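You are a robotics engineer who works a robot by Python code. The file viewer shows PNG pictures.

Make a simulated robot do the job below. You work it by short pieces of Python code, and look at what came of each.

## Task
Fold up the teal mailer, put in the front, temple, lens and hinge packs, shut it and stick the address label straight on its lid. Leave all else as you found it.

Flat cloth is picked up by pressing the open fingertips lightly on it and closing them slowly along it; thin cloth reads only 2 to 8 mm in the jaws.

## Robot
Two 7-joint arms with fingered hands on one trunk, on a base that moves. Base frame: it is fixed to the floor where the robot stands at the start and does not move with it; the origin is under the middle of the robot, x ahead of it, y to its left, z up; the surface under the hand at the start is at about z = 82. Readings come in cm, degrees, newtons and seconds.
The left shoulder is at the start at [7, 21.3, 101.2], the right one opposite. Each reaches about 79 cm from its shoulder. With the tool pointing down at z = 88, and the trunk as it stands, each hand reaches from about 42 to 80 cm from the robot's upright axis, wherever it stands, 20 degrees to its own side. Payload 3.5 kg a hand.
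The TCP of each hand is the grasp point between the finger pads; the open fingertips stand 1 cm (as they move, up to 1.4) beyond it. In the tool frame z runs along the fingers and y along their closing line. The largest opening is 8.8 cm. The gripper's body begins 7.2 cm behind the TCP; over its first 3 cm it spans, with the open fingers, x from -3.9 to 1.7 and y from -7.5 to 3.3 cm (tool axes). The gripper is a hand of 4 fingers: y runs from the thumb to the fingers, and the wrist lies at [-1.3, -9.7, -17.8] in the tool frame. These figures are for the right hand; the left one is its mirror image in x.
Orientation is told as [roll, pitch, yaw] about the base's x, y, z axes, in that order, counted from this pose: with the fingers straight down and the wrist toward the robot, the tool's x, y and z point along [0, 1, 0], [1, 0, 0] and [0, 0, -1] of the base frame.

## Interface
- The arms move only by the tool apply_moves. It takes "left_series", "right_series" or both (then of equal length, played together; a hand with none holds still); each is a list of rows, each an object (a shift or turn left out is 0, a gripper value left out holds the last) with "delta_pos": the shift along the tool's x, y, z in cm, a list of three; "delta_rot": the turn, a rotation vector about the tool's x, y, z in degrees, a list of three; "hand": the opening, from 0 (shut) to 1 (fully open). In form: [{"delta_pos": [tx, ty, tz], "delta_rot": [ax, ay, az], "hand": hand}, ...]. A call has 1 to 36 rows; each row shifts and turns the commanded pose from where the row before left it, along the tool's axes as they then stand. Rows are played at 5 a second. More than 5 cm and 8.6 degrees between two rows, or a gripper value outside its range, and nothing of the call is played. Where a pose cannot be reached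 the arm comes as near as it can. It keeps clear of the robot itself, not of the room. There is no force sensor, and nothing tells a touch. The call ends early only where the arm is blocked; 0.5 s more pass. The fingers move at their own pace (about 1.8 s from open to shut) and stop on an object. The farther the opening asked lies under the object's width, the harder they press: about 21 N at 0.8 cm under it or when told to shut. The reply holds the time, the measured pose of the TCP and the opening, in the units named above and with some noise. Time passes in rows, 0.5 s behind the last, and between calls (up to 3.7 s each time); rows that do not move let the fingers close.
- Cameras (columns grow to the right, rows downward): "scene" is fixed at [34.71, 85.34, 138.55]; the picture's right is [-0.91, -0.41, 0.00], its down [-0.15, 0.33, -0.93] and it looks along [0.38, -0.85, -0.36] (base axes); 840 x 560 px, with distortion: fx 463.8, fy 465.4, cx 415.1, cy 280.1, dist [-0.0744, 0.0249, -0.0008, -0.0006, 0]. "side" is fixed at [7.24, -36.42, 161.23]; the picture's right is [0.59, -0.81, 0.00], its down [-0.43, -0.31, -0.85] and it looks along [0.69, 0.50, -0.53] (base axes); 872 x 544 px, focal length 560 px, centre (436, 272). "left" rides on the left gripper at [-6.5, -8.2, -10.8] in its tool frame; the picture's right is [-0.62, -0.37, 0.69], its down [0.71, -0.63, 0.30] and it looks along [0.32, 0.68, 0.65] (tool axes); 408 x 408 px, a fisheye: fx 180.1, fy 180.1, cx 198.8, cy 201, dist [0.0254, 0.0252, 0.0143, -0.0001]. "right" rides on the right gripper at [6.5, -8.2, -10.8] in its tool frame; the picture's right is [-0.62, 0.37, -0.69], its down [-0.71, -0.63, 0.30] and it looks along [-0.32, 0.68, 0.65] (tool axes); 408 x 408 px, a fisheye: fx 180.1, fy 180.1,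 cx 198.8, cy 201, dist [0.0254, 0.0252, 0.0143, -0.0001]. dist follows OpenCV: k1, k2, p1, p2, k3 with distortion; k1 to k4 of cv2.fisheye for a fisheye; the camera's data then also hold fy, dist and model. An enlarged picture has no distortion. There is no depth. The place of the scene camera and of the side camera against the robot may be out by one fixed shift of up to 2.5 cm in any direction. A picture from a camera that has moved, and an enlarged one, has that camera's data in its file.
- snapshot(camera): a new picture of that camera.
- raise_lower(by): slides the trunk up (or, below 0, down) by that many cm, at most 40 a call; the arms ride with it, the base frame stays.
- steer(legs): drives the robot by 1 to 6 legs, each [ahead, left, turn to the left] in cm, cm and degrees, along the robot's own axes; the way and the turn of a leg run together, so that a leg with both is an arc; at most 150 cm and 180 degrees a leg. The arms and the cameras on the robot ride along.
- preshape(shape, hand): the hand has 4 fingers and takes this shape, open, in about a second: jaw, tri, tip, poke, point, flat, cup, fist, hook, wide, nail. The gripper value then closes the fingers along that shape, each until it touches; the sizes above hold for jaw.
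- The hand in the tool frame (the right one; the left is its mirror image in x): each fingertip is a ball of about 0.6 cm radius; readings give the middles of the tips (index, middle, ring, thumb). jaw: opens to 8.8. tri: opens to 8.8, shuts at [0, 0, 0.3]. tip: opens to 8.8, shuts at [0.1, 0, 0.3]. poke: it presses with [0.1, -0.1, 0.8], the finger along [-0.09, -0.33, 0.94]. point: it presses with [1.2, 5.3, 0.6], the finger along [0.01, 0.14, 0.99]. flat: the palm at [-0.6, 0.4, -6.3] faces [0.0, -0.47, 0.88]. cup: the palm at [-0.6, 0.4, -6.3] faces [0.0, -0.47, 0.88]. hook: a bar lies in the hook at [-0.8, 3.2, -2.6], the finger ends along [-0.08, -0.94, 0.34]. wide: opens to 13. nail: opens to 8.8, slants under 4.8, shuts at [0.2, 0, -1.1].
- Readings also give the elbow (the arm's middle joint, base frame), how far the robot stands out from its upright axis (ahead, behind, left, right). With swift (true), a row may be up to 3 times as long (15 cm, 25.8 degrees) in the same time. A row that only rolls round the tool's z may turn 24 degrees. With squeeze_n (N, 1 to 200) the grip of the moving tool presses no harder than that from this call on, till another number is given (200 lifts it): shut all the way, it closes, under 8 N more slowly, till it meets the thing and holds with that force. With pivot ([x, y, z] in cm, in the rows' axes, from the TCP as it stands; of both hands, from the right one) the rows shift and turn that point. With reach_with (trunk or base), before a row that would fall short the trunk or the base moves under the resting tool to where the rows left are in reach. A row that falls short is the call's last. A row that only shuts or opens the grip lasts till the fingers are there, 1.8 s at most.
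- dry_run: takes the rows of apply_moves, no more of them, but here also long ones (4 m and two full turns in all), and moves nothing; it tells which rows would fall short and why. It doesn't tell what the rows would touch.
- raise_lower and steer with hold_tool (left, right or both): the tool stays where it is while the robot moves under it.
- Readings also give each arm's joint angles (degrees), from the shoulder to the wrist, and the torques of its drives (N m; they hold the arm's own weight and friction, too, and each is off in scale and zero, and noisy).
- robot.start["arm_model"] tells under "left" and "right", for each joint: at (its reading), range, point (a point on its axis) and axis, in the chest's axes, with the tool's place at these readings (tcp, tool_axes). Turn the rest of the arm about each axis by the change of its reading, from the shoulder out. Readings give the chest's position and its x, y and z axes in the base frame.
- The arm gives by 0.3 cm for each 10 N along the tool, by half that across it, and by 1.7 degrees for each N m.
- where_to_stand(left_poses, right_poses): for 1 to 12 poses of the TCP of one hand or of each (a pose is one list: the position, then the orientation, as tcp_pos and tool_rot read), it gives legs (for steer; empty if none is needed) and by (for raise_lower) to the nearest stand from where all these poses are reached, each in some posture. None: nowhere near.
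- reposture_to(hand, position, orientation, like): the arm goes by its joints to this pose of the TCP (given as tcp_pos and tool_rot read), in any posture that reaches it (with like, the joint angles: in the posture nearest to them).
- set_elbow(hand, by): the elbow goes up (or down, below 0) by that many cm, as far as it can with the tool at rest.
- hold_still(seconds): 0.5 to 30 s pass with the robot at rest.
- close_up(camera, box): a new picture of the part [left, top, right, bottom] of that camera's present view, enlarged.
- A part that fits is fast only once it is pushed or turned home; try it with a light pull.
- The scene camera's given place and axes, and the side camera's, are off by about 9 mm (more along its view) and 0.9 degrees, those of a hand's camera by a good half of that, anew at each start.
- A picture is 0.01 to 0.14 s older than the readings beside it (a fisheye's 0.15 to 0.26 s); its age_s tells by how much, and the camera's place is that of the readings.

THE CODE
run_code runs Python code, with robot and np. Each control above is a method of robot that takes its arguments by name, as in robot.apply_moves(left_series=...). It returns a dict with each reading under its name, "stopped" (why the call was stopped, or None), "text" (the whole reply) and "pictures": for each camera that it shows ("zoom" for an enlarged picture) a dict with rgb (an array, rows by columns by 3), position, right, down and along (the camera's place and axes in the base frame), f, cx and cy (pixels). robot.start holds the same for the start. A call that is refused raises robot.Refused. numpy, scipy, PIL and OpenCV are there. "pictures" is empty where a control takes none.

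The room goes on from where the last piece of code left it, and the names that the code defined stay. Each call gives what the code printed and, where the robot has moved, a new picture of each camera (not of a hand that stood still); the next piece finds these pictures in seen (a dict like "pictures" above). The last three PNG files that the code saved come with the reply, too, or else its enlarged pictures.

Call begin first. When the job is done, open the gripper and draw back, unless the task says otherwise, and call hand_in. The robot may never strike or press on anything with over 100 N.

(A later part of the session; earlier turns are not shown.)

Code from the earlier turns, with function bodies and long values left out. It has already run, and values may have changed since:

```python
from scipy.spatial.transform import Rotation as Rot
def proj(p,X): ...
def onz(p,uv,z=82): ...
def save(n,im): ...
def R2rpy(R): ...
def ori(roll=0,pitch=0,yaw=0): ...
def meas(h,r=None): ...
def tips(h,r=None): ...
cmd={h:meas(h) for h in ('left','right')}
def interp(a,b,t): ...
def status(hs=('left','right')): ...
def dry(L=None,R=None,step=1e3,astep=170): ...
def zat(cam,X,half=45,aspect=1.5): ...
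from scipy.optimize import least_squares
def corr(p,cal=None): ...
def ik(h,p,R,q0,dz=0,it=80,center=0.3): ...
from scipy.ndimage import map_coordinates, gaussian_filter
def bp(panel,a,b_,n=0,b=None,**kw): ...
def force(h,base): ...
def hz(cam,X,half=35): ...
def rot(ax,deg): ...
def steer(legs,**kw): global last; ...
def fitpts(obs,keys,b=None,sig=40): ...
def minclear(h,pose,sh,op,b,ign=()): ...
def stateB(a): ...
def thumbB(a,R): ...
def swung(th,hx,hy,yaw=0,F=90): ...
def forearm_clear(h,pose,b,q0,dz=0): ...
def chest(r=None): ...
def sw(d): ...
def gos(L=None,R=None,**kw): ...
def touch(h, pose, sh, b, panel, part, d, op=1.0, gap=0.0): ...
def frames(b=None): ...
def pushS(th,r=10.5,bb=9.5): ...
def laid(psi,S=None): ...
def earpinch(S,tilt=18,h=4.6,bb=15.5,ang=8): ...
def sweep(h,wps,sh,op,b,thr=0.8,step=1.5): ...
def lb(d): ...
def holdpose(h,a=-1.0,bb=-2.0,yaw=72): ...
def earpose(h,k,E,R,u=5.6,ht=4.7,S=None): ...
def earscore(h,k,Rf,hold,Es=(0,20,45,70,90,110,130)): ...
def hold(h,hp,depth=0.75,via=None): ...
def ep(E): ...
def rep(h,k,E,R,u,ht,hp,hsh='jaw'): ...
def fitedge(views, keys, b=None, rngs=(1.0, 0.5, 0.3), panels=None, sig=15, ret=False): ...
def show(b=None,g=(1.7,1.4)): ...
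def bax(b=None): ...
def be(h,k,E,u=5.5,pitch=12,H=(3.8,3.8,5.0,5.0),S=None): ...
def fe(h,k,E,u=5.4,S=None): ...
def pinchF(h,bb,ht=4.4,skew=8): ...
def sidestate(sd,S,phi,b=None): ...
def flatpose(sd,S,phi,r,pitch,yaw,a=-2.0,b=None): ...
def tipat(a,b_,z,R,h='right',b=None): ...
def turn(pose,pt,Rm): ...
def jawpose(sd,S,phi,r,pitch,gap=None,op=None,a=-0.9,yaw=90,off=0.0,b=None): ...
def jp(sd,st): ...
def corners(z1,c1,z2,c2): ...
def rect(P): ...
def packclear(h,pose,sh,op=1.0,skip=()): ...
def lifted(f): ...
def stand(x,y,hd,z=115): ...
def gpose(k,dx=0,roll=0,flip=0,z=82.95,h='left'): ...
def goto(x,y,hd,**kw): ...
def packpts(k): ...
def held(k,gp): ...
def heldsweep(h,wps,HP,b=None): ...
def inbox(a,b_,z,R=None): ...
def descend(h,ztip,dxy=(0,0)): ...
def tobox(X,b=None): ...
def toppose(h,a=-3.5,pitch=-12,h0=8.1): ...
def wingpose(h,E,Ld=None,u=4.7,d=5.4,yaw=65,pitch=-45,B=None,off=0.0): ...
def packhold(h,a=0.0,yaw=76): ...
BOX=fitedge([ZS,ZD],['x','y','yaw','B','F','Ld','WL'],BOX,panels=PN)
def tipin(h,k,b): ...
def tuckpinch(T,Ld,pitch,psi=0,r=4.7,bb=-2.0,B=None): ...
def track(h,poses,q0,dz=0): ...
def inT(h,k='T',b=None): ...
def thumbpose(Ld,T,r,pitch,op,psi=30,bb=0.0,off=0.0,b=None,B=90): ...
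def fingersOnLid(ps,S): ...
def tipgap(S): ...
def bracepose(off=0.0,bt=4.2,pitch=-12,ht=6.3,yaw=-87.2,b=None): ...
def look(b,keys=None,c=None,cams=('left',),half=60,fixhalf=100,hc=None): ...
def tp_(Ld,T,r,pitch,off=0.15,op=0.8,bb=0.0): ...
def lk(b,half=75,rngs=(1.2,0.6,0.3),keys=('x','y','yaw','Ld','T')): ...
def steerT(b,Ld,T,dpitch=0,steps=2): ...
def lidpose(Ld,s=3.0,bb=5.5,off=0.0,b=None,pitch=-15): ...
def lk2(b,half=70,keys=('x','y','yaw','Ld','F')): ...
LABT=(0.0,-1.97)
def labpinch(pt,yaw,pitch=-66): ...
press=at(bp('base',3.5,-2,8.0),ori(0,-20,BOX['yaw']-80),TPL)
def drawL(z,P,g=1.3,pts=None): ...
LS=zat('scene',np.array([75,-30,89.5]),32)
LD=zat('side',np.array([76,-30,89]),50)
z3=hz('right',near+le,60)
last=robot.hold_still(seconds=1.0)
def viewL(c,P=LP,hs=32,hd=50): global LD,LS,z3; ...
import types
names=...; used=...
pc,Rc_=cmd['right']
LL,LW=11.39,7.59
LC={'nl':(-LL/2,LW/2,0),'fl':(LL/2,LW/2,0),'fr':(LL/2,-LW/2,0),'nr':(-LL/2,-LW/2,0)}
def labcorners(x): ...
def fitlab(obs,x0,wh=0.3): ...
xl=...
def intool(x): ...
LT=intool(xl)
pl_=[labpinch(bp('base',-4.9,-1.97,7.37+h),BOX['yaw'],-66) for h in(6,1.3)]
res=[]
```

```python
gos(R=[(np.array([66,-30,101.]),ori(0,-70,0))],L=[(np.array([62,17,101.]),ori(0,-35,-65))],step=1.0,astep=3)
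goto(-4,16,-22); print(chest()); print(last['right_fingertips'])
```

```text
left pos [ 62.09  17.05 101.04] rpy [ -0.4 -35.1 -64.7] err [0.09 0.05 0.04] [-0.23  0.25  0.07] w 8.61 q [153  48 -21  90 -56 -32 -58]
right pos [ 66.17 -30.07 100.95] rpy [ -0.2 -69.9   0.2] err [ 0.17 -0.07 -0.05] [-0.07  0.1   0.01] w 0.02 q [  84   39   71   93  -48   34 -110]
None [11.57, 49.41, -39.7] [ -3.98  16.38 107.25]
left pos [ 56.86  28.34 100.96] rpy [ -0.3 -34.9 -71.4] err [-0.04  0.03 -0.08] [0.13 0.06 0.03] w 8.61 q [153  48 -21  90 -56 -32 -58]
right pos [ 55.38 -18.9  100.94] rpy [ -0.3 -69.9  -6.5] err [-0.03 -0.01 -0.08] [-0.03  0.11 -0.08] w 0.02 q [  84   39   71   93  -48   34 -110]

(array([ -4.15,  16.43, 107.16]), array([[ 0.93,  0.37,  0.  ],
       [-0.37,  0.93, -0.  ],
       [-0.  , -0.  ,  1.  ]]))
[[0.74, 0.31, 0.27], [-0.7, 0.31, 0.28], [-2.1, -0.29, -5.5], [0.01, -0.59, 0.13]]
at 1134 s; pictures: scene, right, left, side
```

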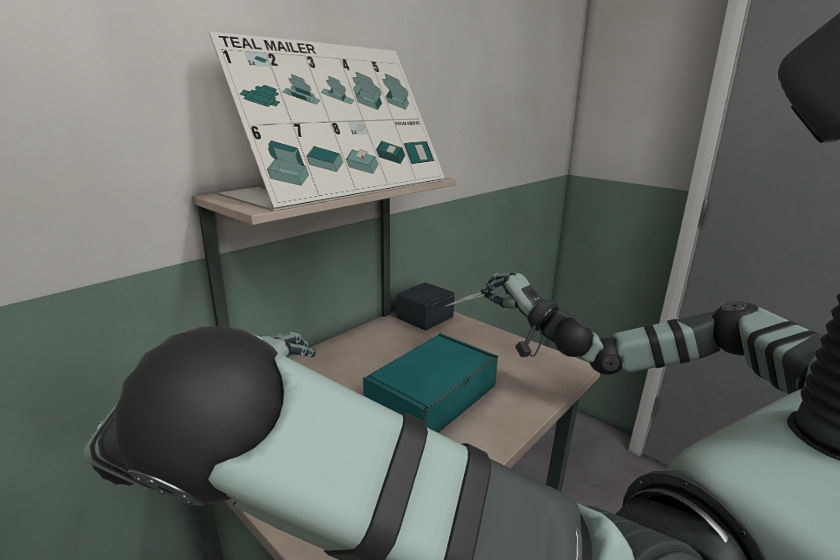

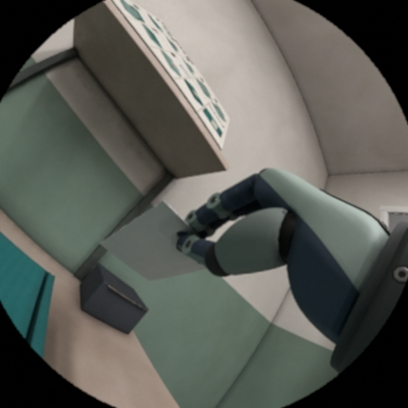

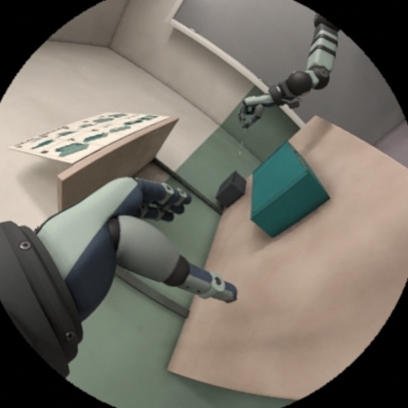

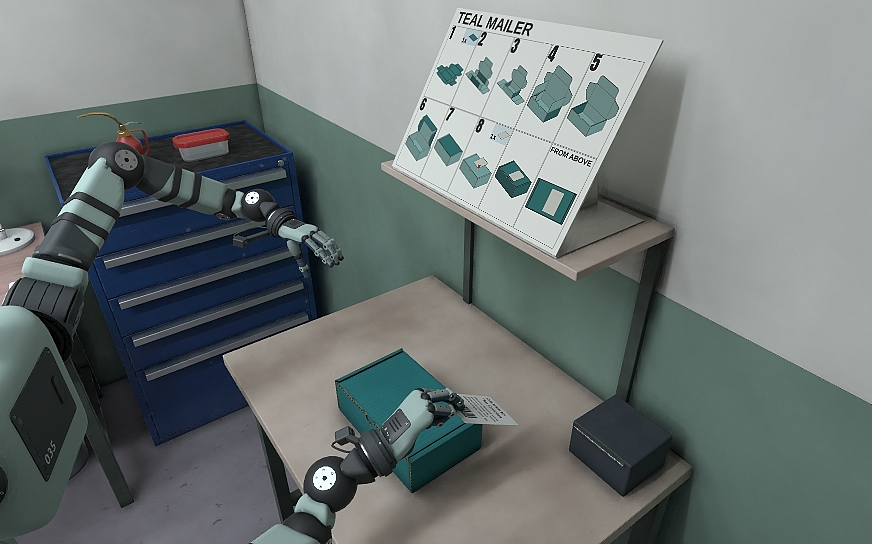

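```python
b=lk2(dict(BOX),keys=('x','y','yaw','F')); BOX.update(b)
ZL=82.29+7.28+0.09
def labpose(tilt,h,da=0,db=0,dyaw=0,LT_=None):
    lt=LT_ or LT
    Rl=Rot.from_euler('xyz',[0,tilt,BOX['yaw']+dyaw],degrees=True).as_matrix()
    fe=bp('base',LL/2+da,LABT[1]+db); fe[2]=ZL+h
    c=fe-Rl[:,0]*LL/2; R=Rl@lt[1].T
    return (c-R@lt[0],R)
hv=labpose(25,1.5); print(hv[0],R2rpy(hv[1]))
w=[(hv[0]+[0,-3,3],hv[1]),hv]; print(dry(R=w+[labpose(25,0),(labpose(25,0)[0]+[-1,0,-3.3],rot([0,1,0],7)@hv[1]),(labpose(25,0)[0]+[-5,0,-3.3],rot([0,1,0],7)@hv[1])])[:200])
gos(R=w,step=1.0,astep=3)
def predlab(): 
    p,R=meas('right'); return np.r_[p+R@LT[0],Rot.from_matrix(R@LT[1]).as_euler('xyz',degrees=True)]
TGT=np.array([bp('base',a_+LABT[0],b_+LABT[1],7.37) for a_,b_,_ in LC.values()])
def viewB(P=None,hs=42,hd=48):
    global LS,LD,z3
    c=bp('base',0,-2,9); LS=zat('scene',c,hs); LD=zat('side',c,hd); z3=hz('right',meas('right')[0]+meas('right')[1][:,2]*3,75)
    for n,z in(('a',LS),('b',LD),('c',z3)): save(n+'.png',drawL(z,labcorners(predlab()) if P is None else P,1.15,pts=TGT))
viewB()
```

```text
{'x': 56.8, 'y': -3.2, 'yaw': 1.7, 'F': 89.1} F:36/36 SL:15/15 SR:17/17
[53.11 -5.22 95.45] [ 13.01 -73.39 -11.32]
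every row is in reach
right fingertips at the last pose, as now bent (base frame): [[55.2, 13.0, 90.8], [54.8, 11.7, 90.7], [49.1, 11.9, 92.4], [54.6, 12.5, 90.1]]
right pos [52.99 -5.18 95.44] rpy [ 12.6 -73.1 -11. ] err [-0.12  0.04 -0.01] [-0.06  0.31 -0.07] w 0.02 q [  72   23   68   94  -70   33 -126]
at 1138 s; pictures: scene, right, side, a.png, b.png, c.png
```

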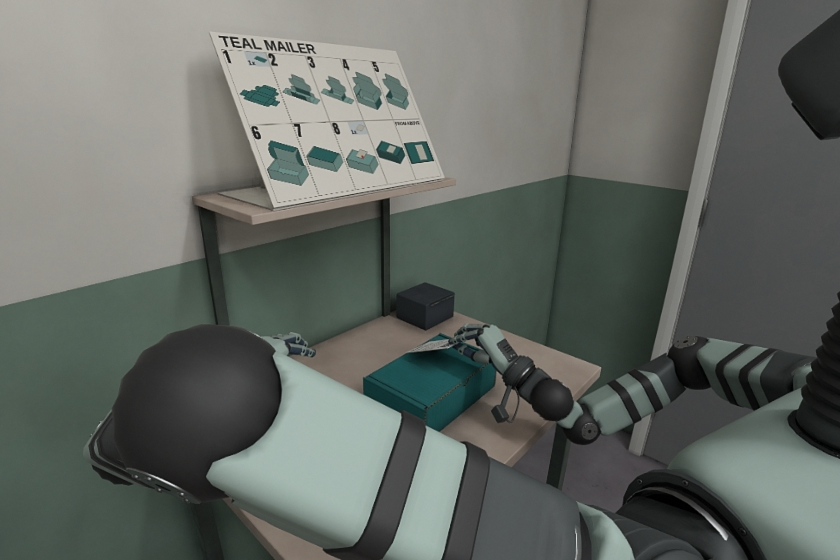

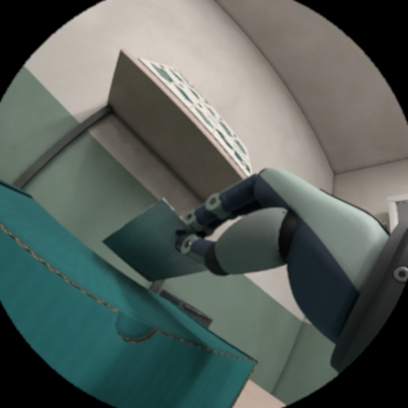

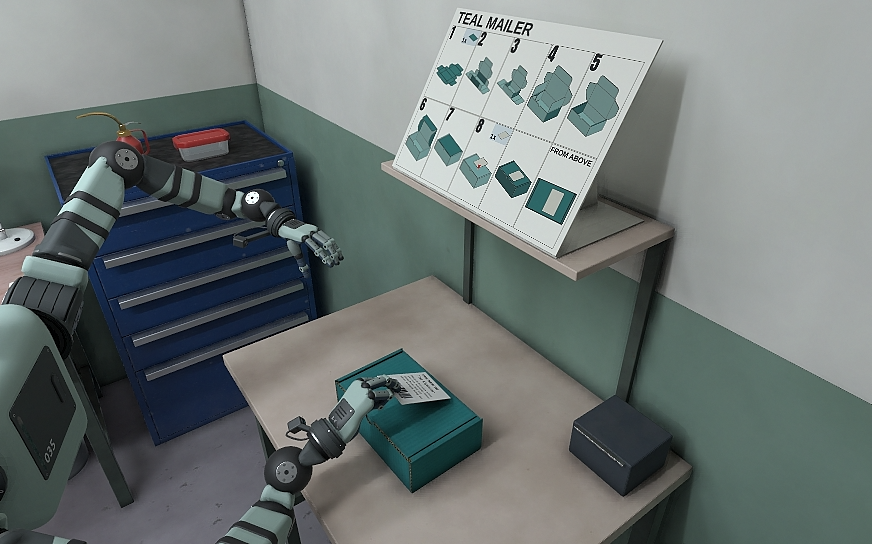

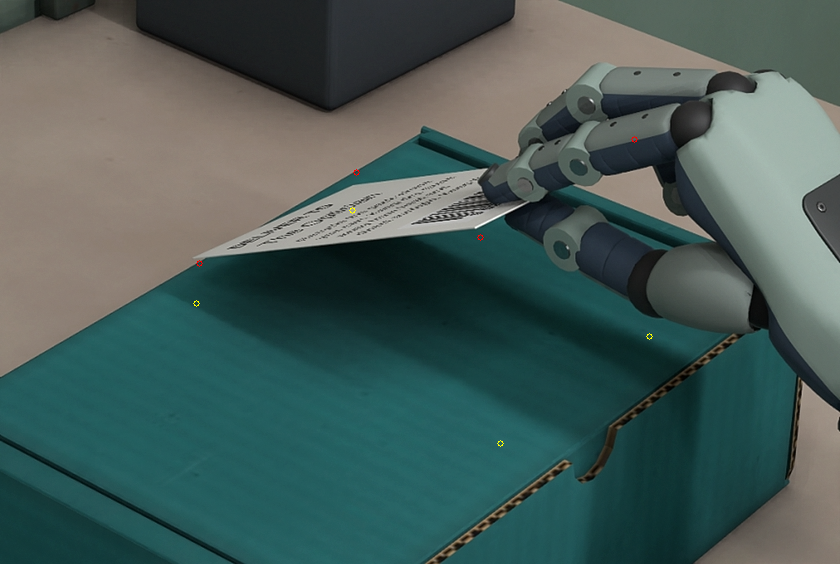

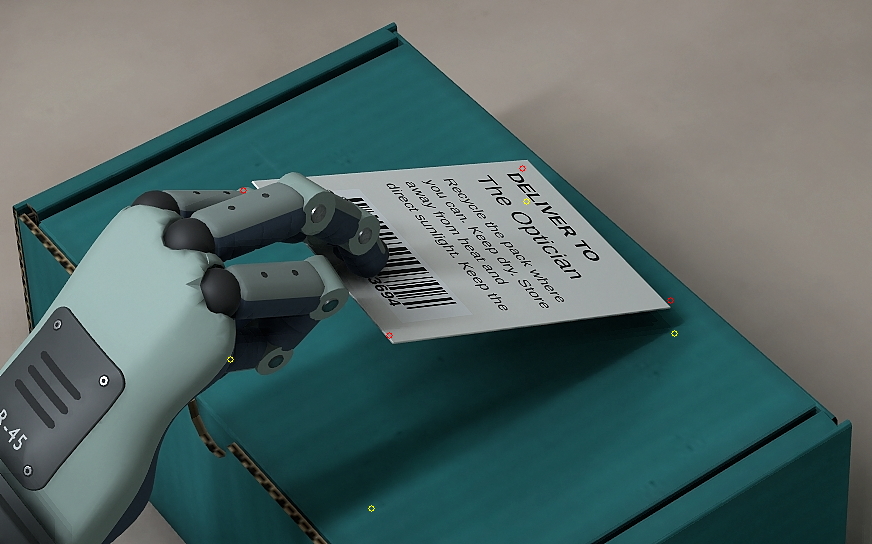

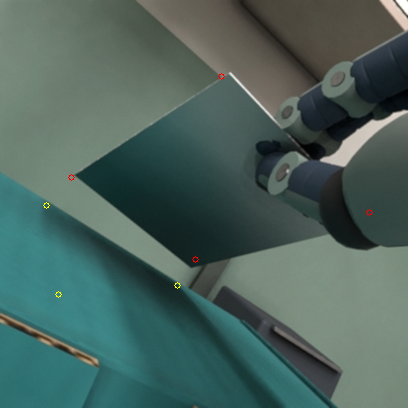

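```python
xl=fitlab([(LS,{'nl':(474,229),'fl':(194,259),'fr':(354,185)}),(LD,{'fl':(526,160),'fr':(669,307),'nr':(393,343),'nl':(252,182)}),(z3,{'nl':(229,73),'fl':(75,176),'fr':(191,267)})],predlab())
print([np.round(tobox(c),2).tolist() for c in labcorners(xl)])
def intool_cmd(x):
    p,R=cmd['right']; return R.T@(x[:3]-p),R.T@Rot.from_euler('xyz',x[3:],degrees=True).as_matrix()
LT=intool_cmd(xl)
def predlab(): 
    p,R=cmd['right']; return np.r_[p+R@LT[0],Rot.from_matrix(R@LT[1]).as_euler('xyz',degrees=True)]
hv=labpose(25,0.6); print(hv[0],R2rpy(hv[1]))
gos(R=[hv],step=0.3,astep=2); viewB()
```

```text
label [57.4  -5.11 93.43  4.41 25.67  2.2 ] res [ 0.02 -0.06 -0.05 -0.03 -0.03 -0.03  0.    0.06  0.02  0.04 -0.03  0.   -0.04  0.02 -0.06  0.   -0.05 -0.03 -0.04 -0.03]
[[-4.49, 1.82, 13.87], [5.77, 1.91, 8.93], [5.58, -5.66, 8.41], [-4.68, -5.75, 13.34]]
[53.08 -5.24 94.64] [ -1.09 -74.47   3.63]
right pos [53.   -5.26 94.47] rpy [ -1.3 -74.3   3.8] err [-0.08 -0.02 -0.17] [-0.07  0.17 -0.03] w 0.02 q [  72   24   66   92  -69   30 -127]
at 1139 s; pictures: scene, right, side, a.png, b.png, c.png
```

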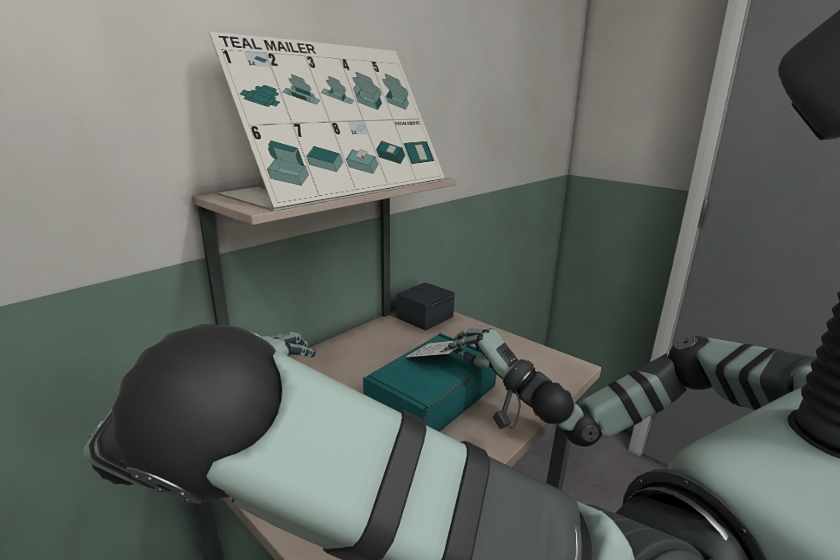

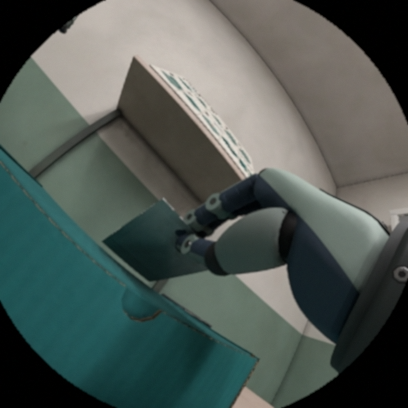

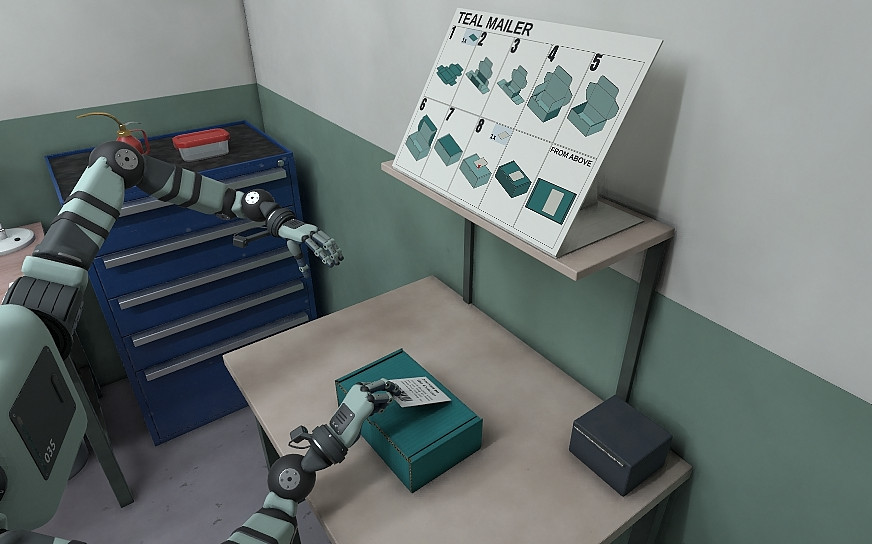

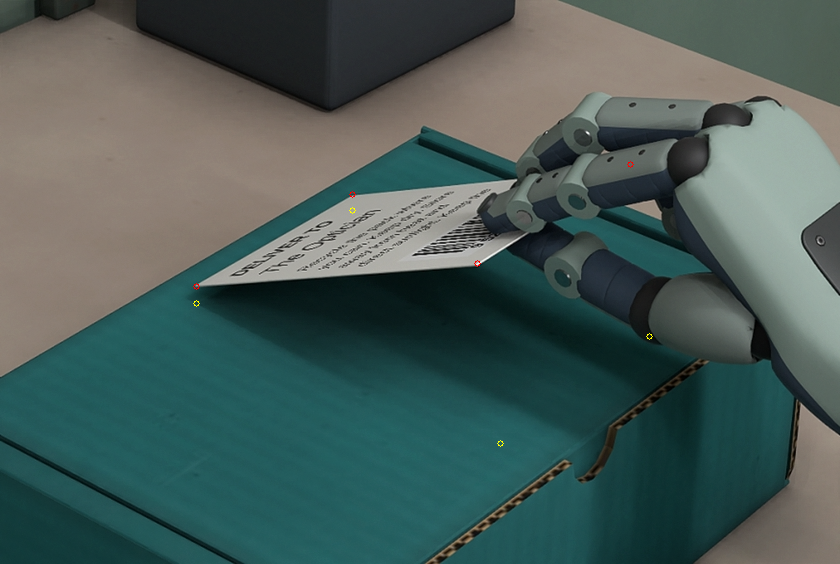

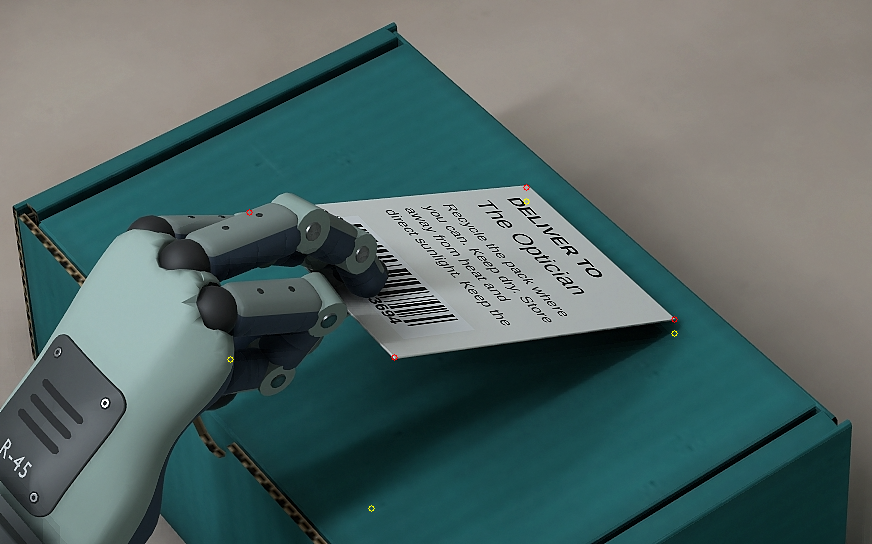

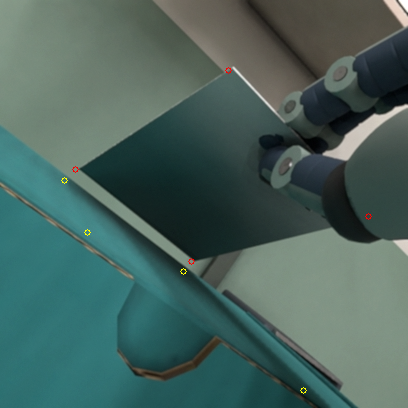

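```python
hv0=labpose(25,-0.03)
fe=bp('base',LL/2,LABT[1]); fe[2]=ZL-0.03; ea,eb=bax()
pp_t=np.array([0,-0.14,0.21])   # pinch point in the tool frame
PP0=hv0[0]+hv0[1]@pp_t
def arc(tilt,dp):
    P_=fe+rot(eb,tilt-25)@(PP0-fe); R=rot(eb,dp)@hv0[1]
    return (P_-R@pp_t,R)
print(arc(16,6)[0],R2rpy(arc(16,6)[1]),arc(8.6,13.5)[0],R2rpy(arc(8.6,13.5)[1]))
gos(R=[hv0],step=0.2,quiet=True)
gos(R=[arc(21,2.5),arc(17,6)],step=0.25,astep=2); print(last['right_fingertips'])
def labat(tilt):
    Rl=Rot.from_euler('xyz',[0,tilt,BOX['yaw']],degrees=True).as_matrix(); return np.r_[fe-Rl[:,0]*LL/2,0,tilt,BOX['yaw']]
viewB(labcorners(labat(17)))
```

```text
[52.56 -5.25 92.51] [ -0.55 -68.48   3.11] [52.32 -5.26 91.24] [ -0.17 -60.98   2.77]
right pos [52.63 -5.29 92.82] rpy [ -0.6 -68.4   3.1] err [ 0.03 -0.04  0.14] [-0.02  0.07 -0.06] w 0.02 q [  74   26   65   95  -64   34 -125]
[[0.8, 0.27, 0.37], [-0.51, 0.22, 0.22], [-2.1, -0.29, -5.5], [0.04, -0.62, 0.24]]
at 1142 s; pictures: scene, right, side, a.png, b.png, c.png
```

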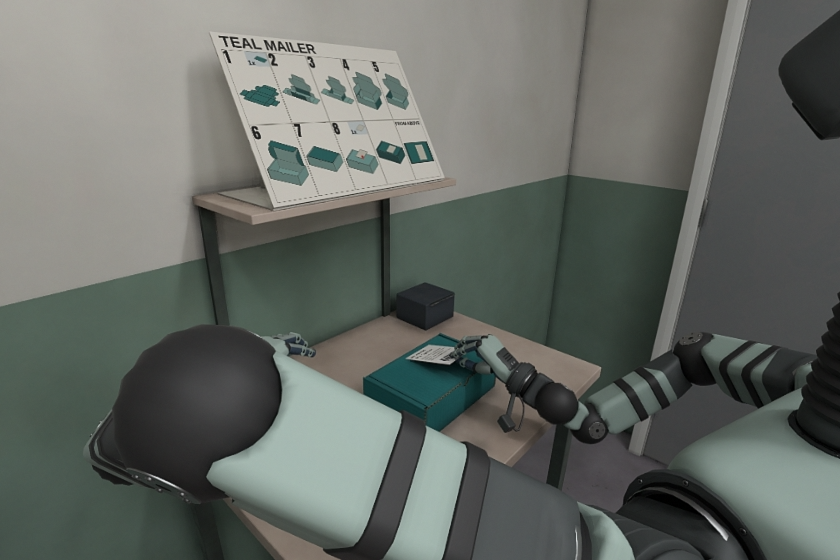

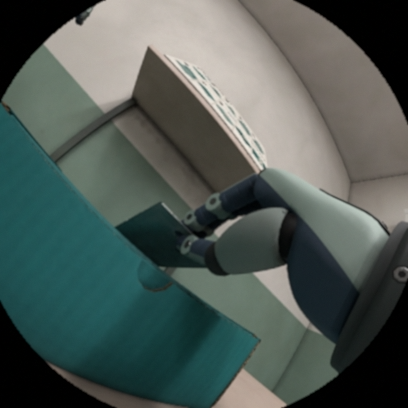

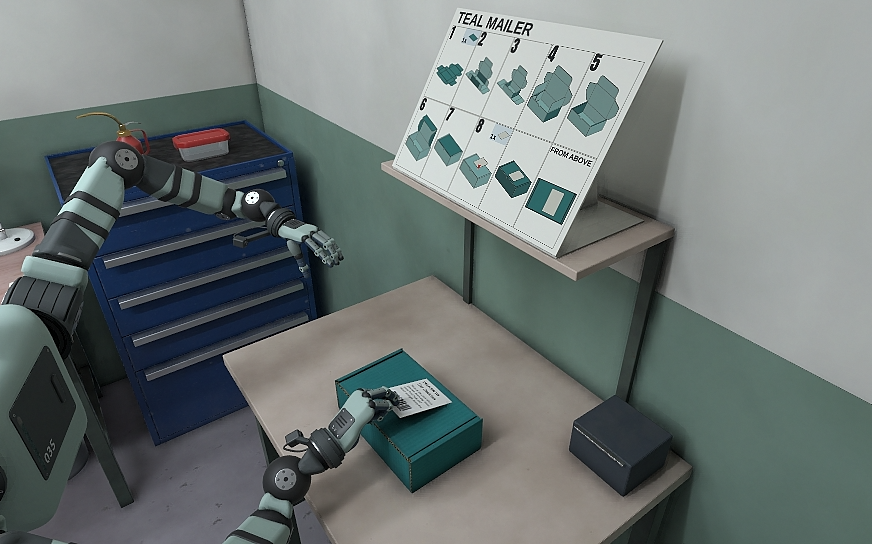

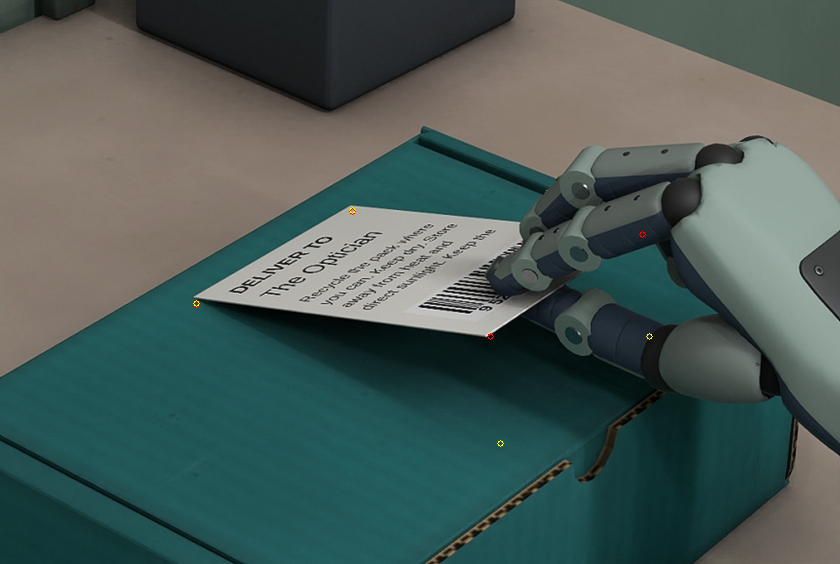

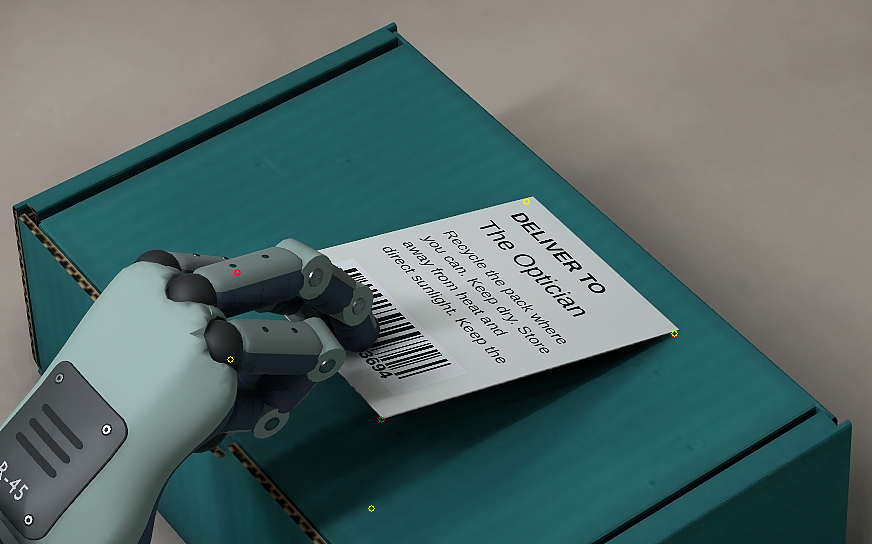

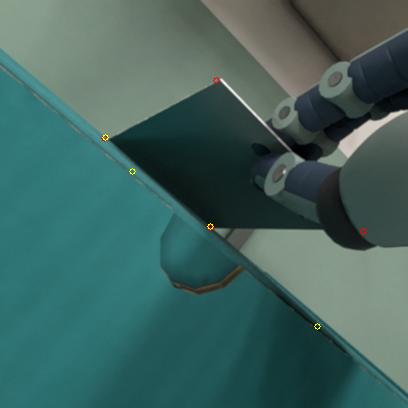

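```python
xl=fitlab([(LS,{'nl':(487,335),'fl':(193,298),'fr':(351,206)}),(LD,{'fl':(531,197),'fr':(679,330),'nr':(383,418)})],labat(17))
print([np.round(tobox(c),2).tolist() for c in labcorners(xl)])
baseR=np.array(last['right_joint torques'])
gos(R=[arc(13,10),arc(9,13.5)],step=0.25,astep=2); print(last['right_fingertips'],[np.round(tobox(t),2).tolist() for t in tips('right')],force('right',baseR))
viewB(labcorners(labat(9)))
```

```text
label [57.22 -5.2  91.35 -0.07 16.32  1.38] res [-0.   -0.    0.01 -0.01 -0.03 -0.01  0.01  0.02 -0.03  0.01 -0.    0.  ]
[[-5.08, 1.83, 10.66], [5.85, 1.76, 7.46], [5.81, -5.83, 7.47], [-5.12, -5.76, 10.67]]
right pos [52.5  -5.28 91.28] rpy [  0.  -61.1   2.6] err [ 0.17 -0.03 -0.03] [ 0.09 -0.12 -0.02] w 0.02 q [  76   28   65  100  -56   40 -120]
[[0.8, 0.27, 0.37], [-0.68, 0.32, 0.32], [-2.1, -0.29, -5.5], [0.11, -0.64, 0.3]] [[-3.91, -1.14, 9.05], [-3.91, -2.62, 9.12], [-9.28, -4.12, 11.39], [-4.4, -1.84, 8.28]] [-6.21 -1.46  2.04]
at 1143 s; pictures: scene, right, side, a.png, b.png, c.png
```

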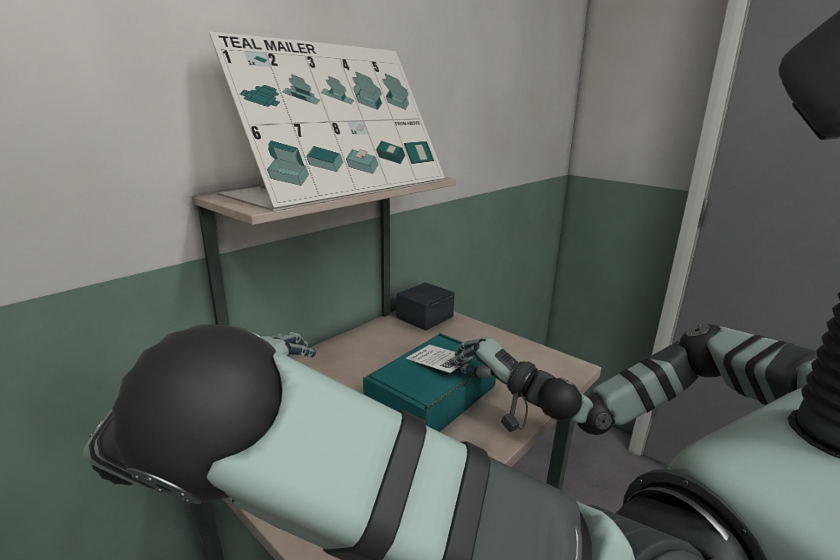

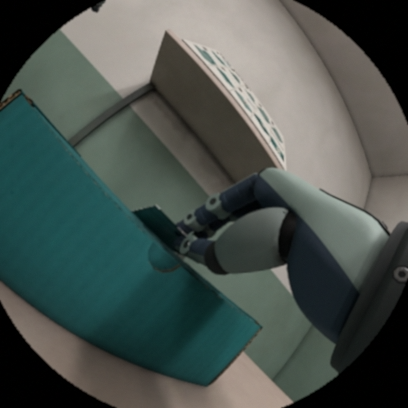

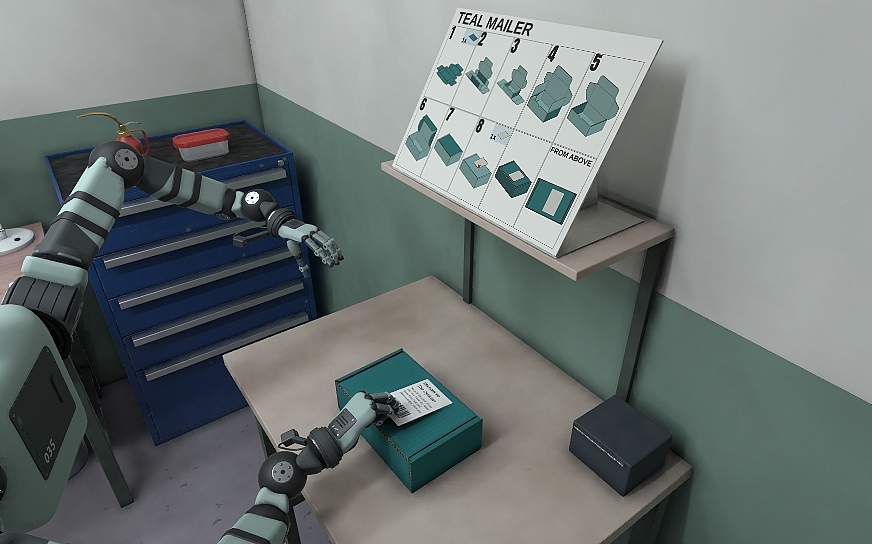

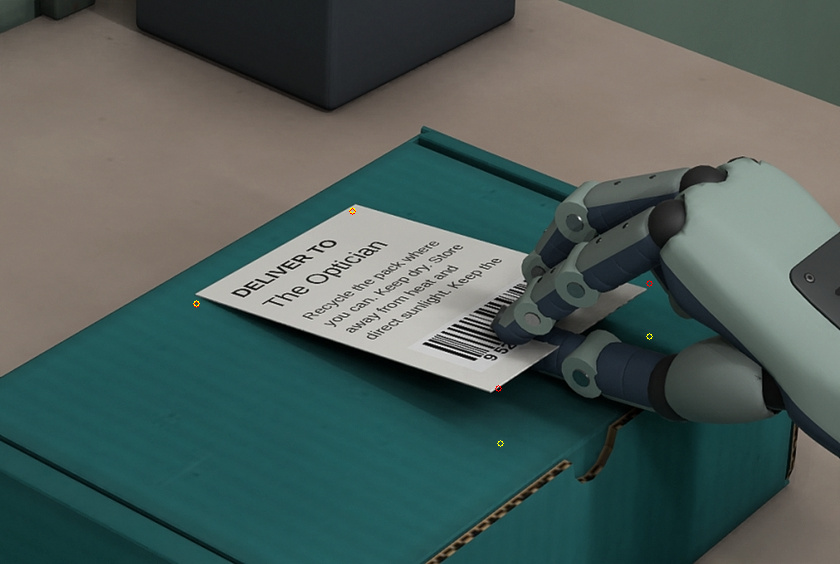

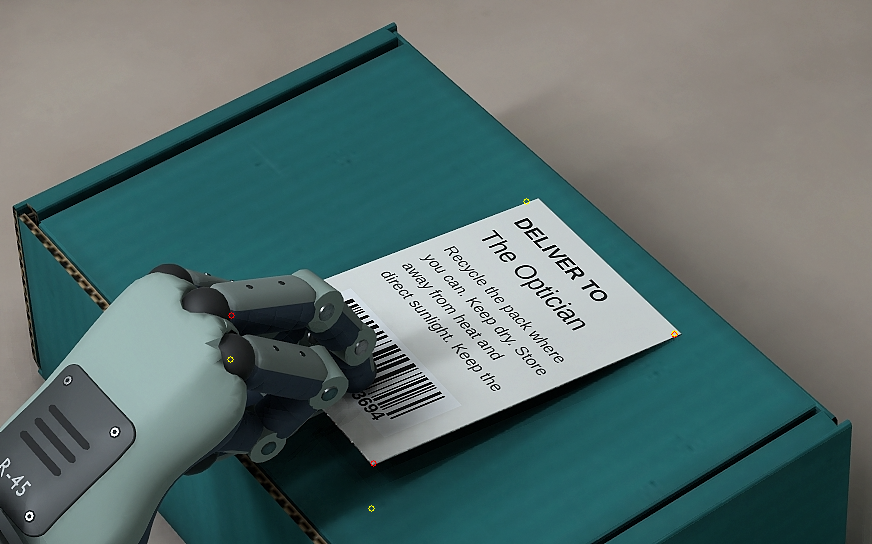

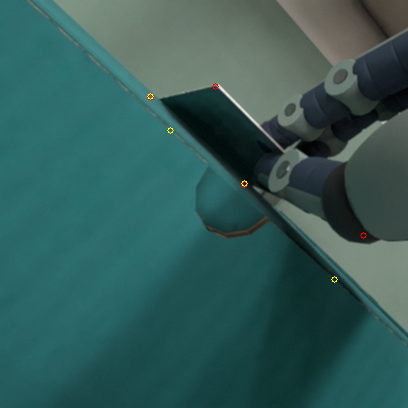

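```python
xl=fitlab([(LS,{'nl':(492,392),'fl':(196,293),'fr':(356,205),'nr':(646,287)}),(LD,{'fl':(538,199),'fr':(679,335),'nr':(374,466)})],labat(9))
print([np.round(tobox(c),2).tolist() for c in labcorners(xl)])
b=lk2(dict(BOX),keys=('x','y','yaw','F')); print(b['yaw'],b['x'],b['y'])
# the lid's own edges, from the gaps beside it
for nm,u,v in(('right gap',(540,531),(815,408)),('left gap',(40,218),(397,42))):
    A_,B_=onz(corr(LD),u,ZL),onz(corr(LD),v,ZL); print(nm,np.degrees(np.arctan2(*(B_-A_)[[1,0]])))
```

```text
label [57.06 -5.29 90.51  0.03  7.59  0.26] res [-0.02 -0.04 -0.02  0.03 -0.02 -0.03  0.04  0.03 -0.03  0.01  0.05 -0.01 -0.04  0.01]
[[-5.34, 1.85, 8.97], [5.94, 1.56, 7.47], [5.75, -6.02, 7.46], [-5.54, -5.74, 8.97]]
{'x': 56.8, 'y': -3.2, 'yaw': 1.7, 'F': 89.2} F:28/28 SL:14/14 SR:12/12
1.7038009044181572 56.791391857126435 -3.225575918305538
right gap -6.3014469868939855
left gap 2.0198333761255136
at 1143 s; pictures: a.png, b.png
```

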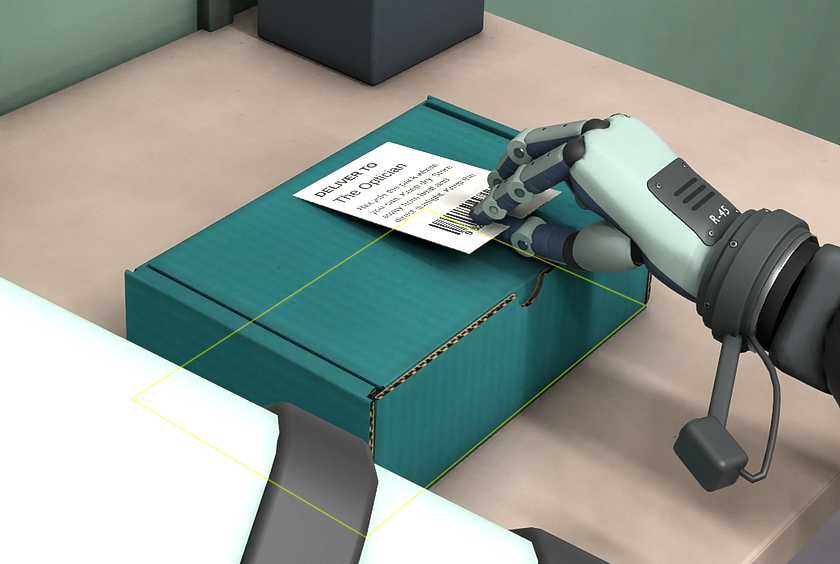

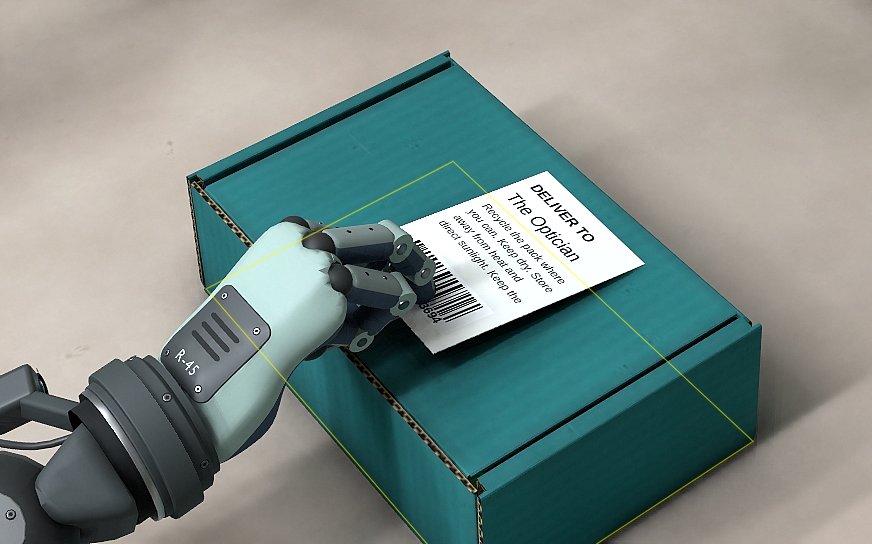

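```python
pc,Rc_=cmd['right']
nw=turn((pc,Rc_),xl[:3]-3*ea,rot([0,0,1],1.6)); nw=(nw[0]-0.18*ea+0.03*eb,nw[1])
mid=interp((pc,Rc_),nw,0.5)
gos(R=[mid,nw],step=0.1,astep=0.5)
def autolab(x0):
    # refine the label's pose on its white-against-teal edges in both fixed cameras
    x=np.array(x0,float)
    for rng in(9,4):
        obs=[]; C=labcorners(x)
        for z in(LS,LD):
            q=corr(z); rgb=z['rgb'].astype(float); red=rgb[...,0]
            for i in range(4):
                for t in np.linspace(0.06,0.94,23):
                    X=C[i]+(C[(i+1)%4]-C[i])*t; u=proj(q,X); tg=proj(q,C[(i+1)%4])-proj(q,C[i]); tg/=np.linalg.norm(tg); n=np.array([-tg[1],tg[0]])
                    if n@(u-proj(q,x[:3]))<0: n=-n
                    ss=np.linspace(-rng-3,rng+3,61); uv=u+ss[:,None]*n
                    r=map_coordinates(red,[uv[:,1],uv[:,0]],order=1); g=map_coordinates(rgb[...,1],[uv[:,1],uv[:,0]],order=1)
                    if r[:6].min()<90 or r[-6:].max()>40 or (g[-6:]<r[-6:]*1.8).any(): continue
                    th=(r[:6].mean()+r[-6:].mean())/2; j=np.where((r[:-1]>=th)&(r[1:]<th))[0]
                    if len(j)!=1: continue
                    j=j[0]; s=ss[j]+(ss[1]-ss[0])*(r[j]-th)/(r[j]-r[j+1]); obs.append((q,i,t,n,u+n*s))
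        def f(x_):
            C_=labcorners(x_); return np.array([(proj(q,C_[i]+(C_[(i+1)%4]-C_[i])*t)-u)@n for q,i,t,n,u in obs])
        s=least_squares(f,x,loss='soft_l1'); x=s.x
    c=tobox(x[:3]); print('n',len(obs),'rms px %.2f'%np.sqrt((f(x)**2).mean()),'centre',np.round(c,2),'roll,tilt',np.round(x[3:5],2),'yaw off %.2f'%(x[5]-BOX['yaw']))
    return x
viewB(labcorners(xl)); xl=autolab(xl+[-0.1,0.05,0,0,0,0.8]); viewB(labcorners(xl))
```

```text
right pos [52.24 -5.34 91.41] rpy [ -0.3 -61.1   4.5] err [ 0.09 -0.06  0.1 ] [-0.05 -0.13  0.01] w 0.02 q [  76   29   66  100  -54   38 -119]
n 132 rms px 0.49 centre [ 0.06 -2.05  8.3 ] roll,tilt [-0.05  8.23] yaw off -1.60
at 1145 s; pictures: scene, side, a.png, b.png, c.png
```

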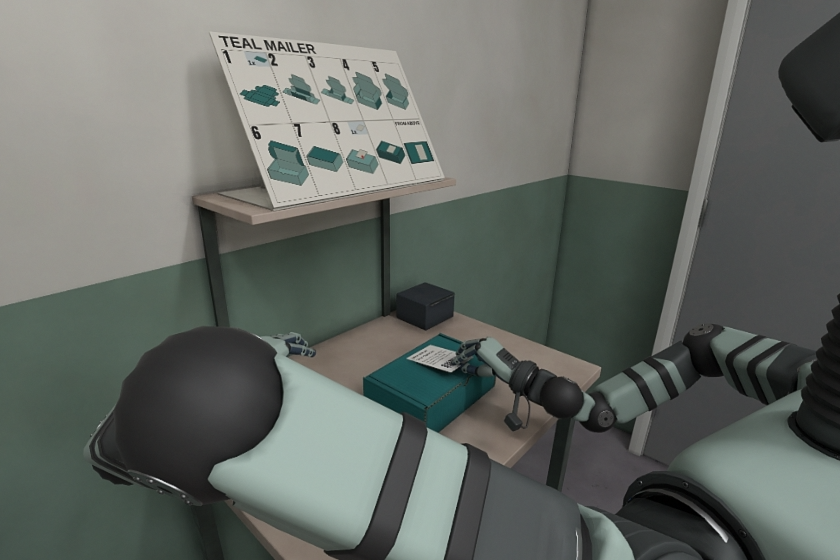

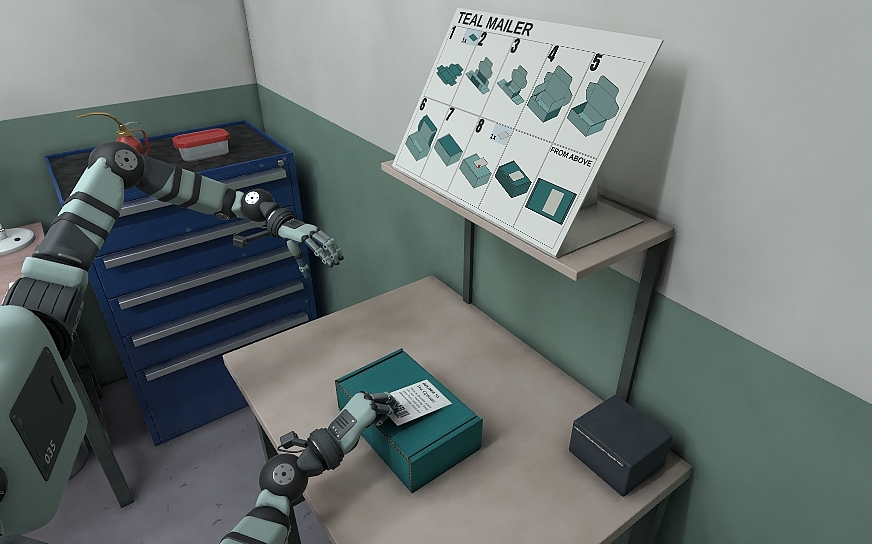

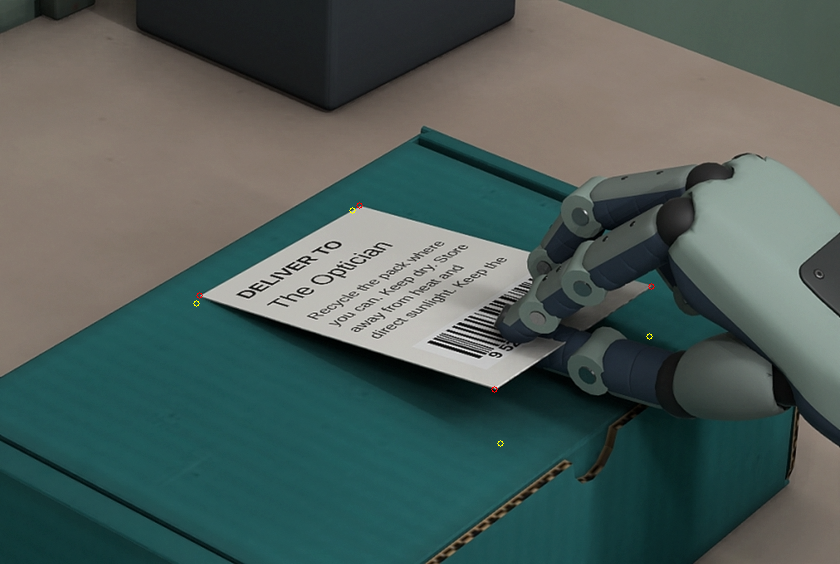

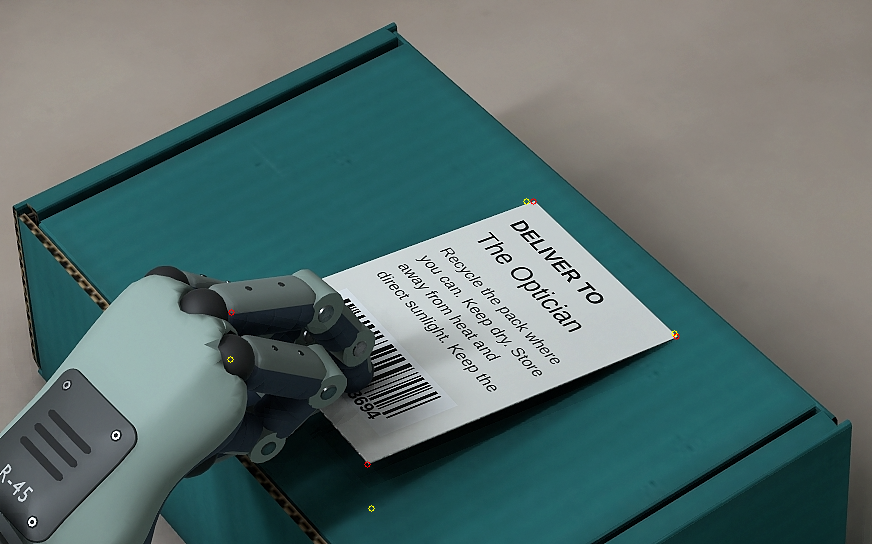

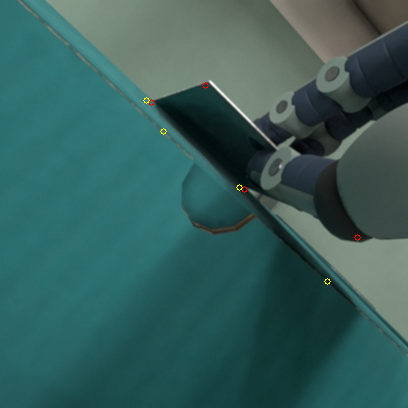

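```python
pc,Rc_=cmd['right']
gos(R=[(pc-0.15*eb,Rc_),(pc-0.29*eb,Rc_)],step=0.08,quiet=True)
viewB(labcorners(xl)); xl=autolab(xl+[0,-0.14,0,0,0,1.0]); viewB(labcorners(xl))
```

```text
n 131 rms px 0.39 centre [ 0.01 -2.14  8.27] roll,tilt [-0.11  7.9 ] yaw off 1.05
at 1146 s; pictures: scene, side, a.png, b.png, c.png
```

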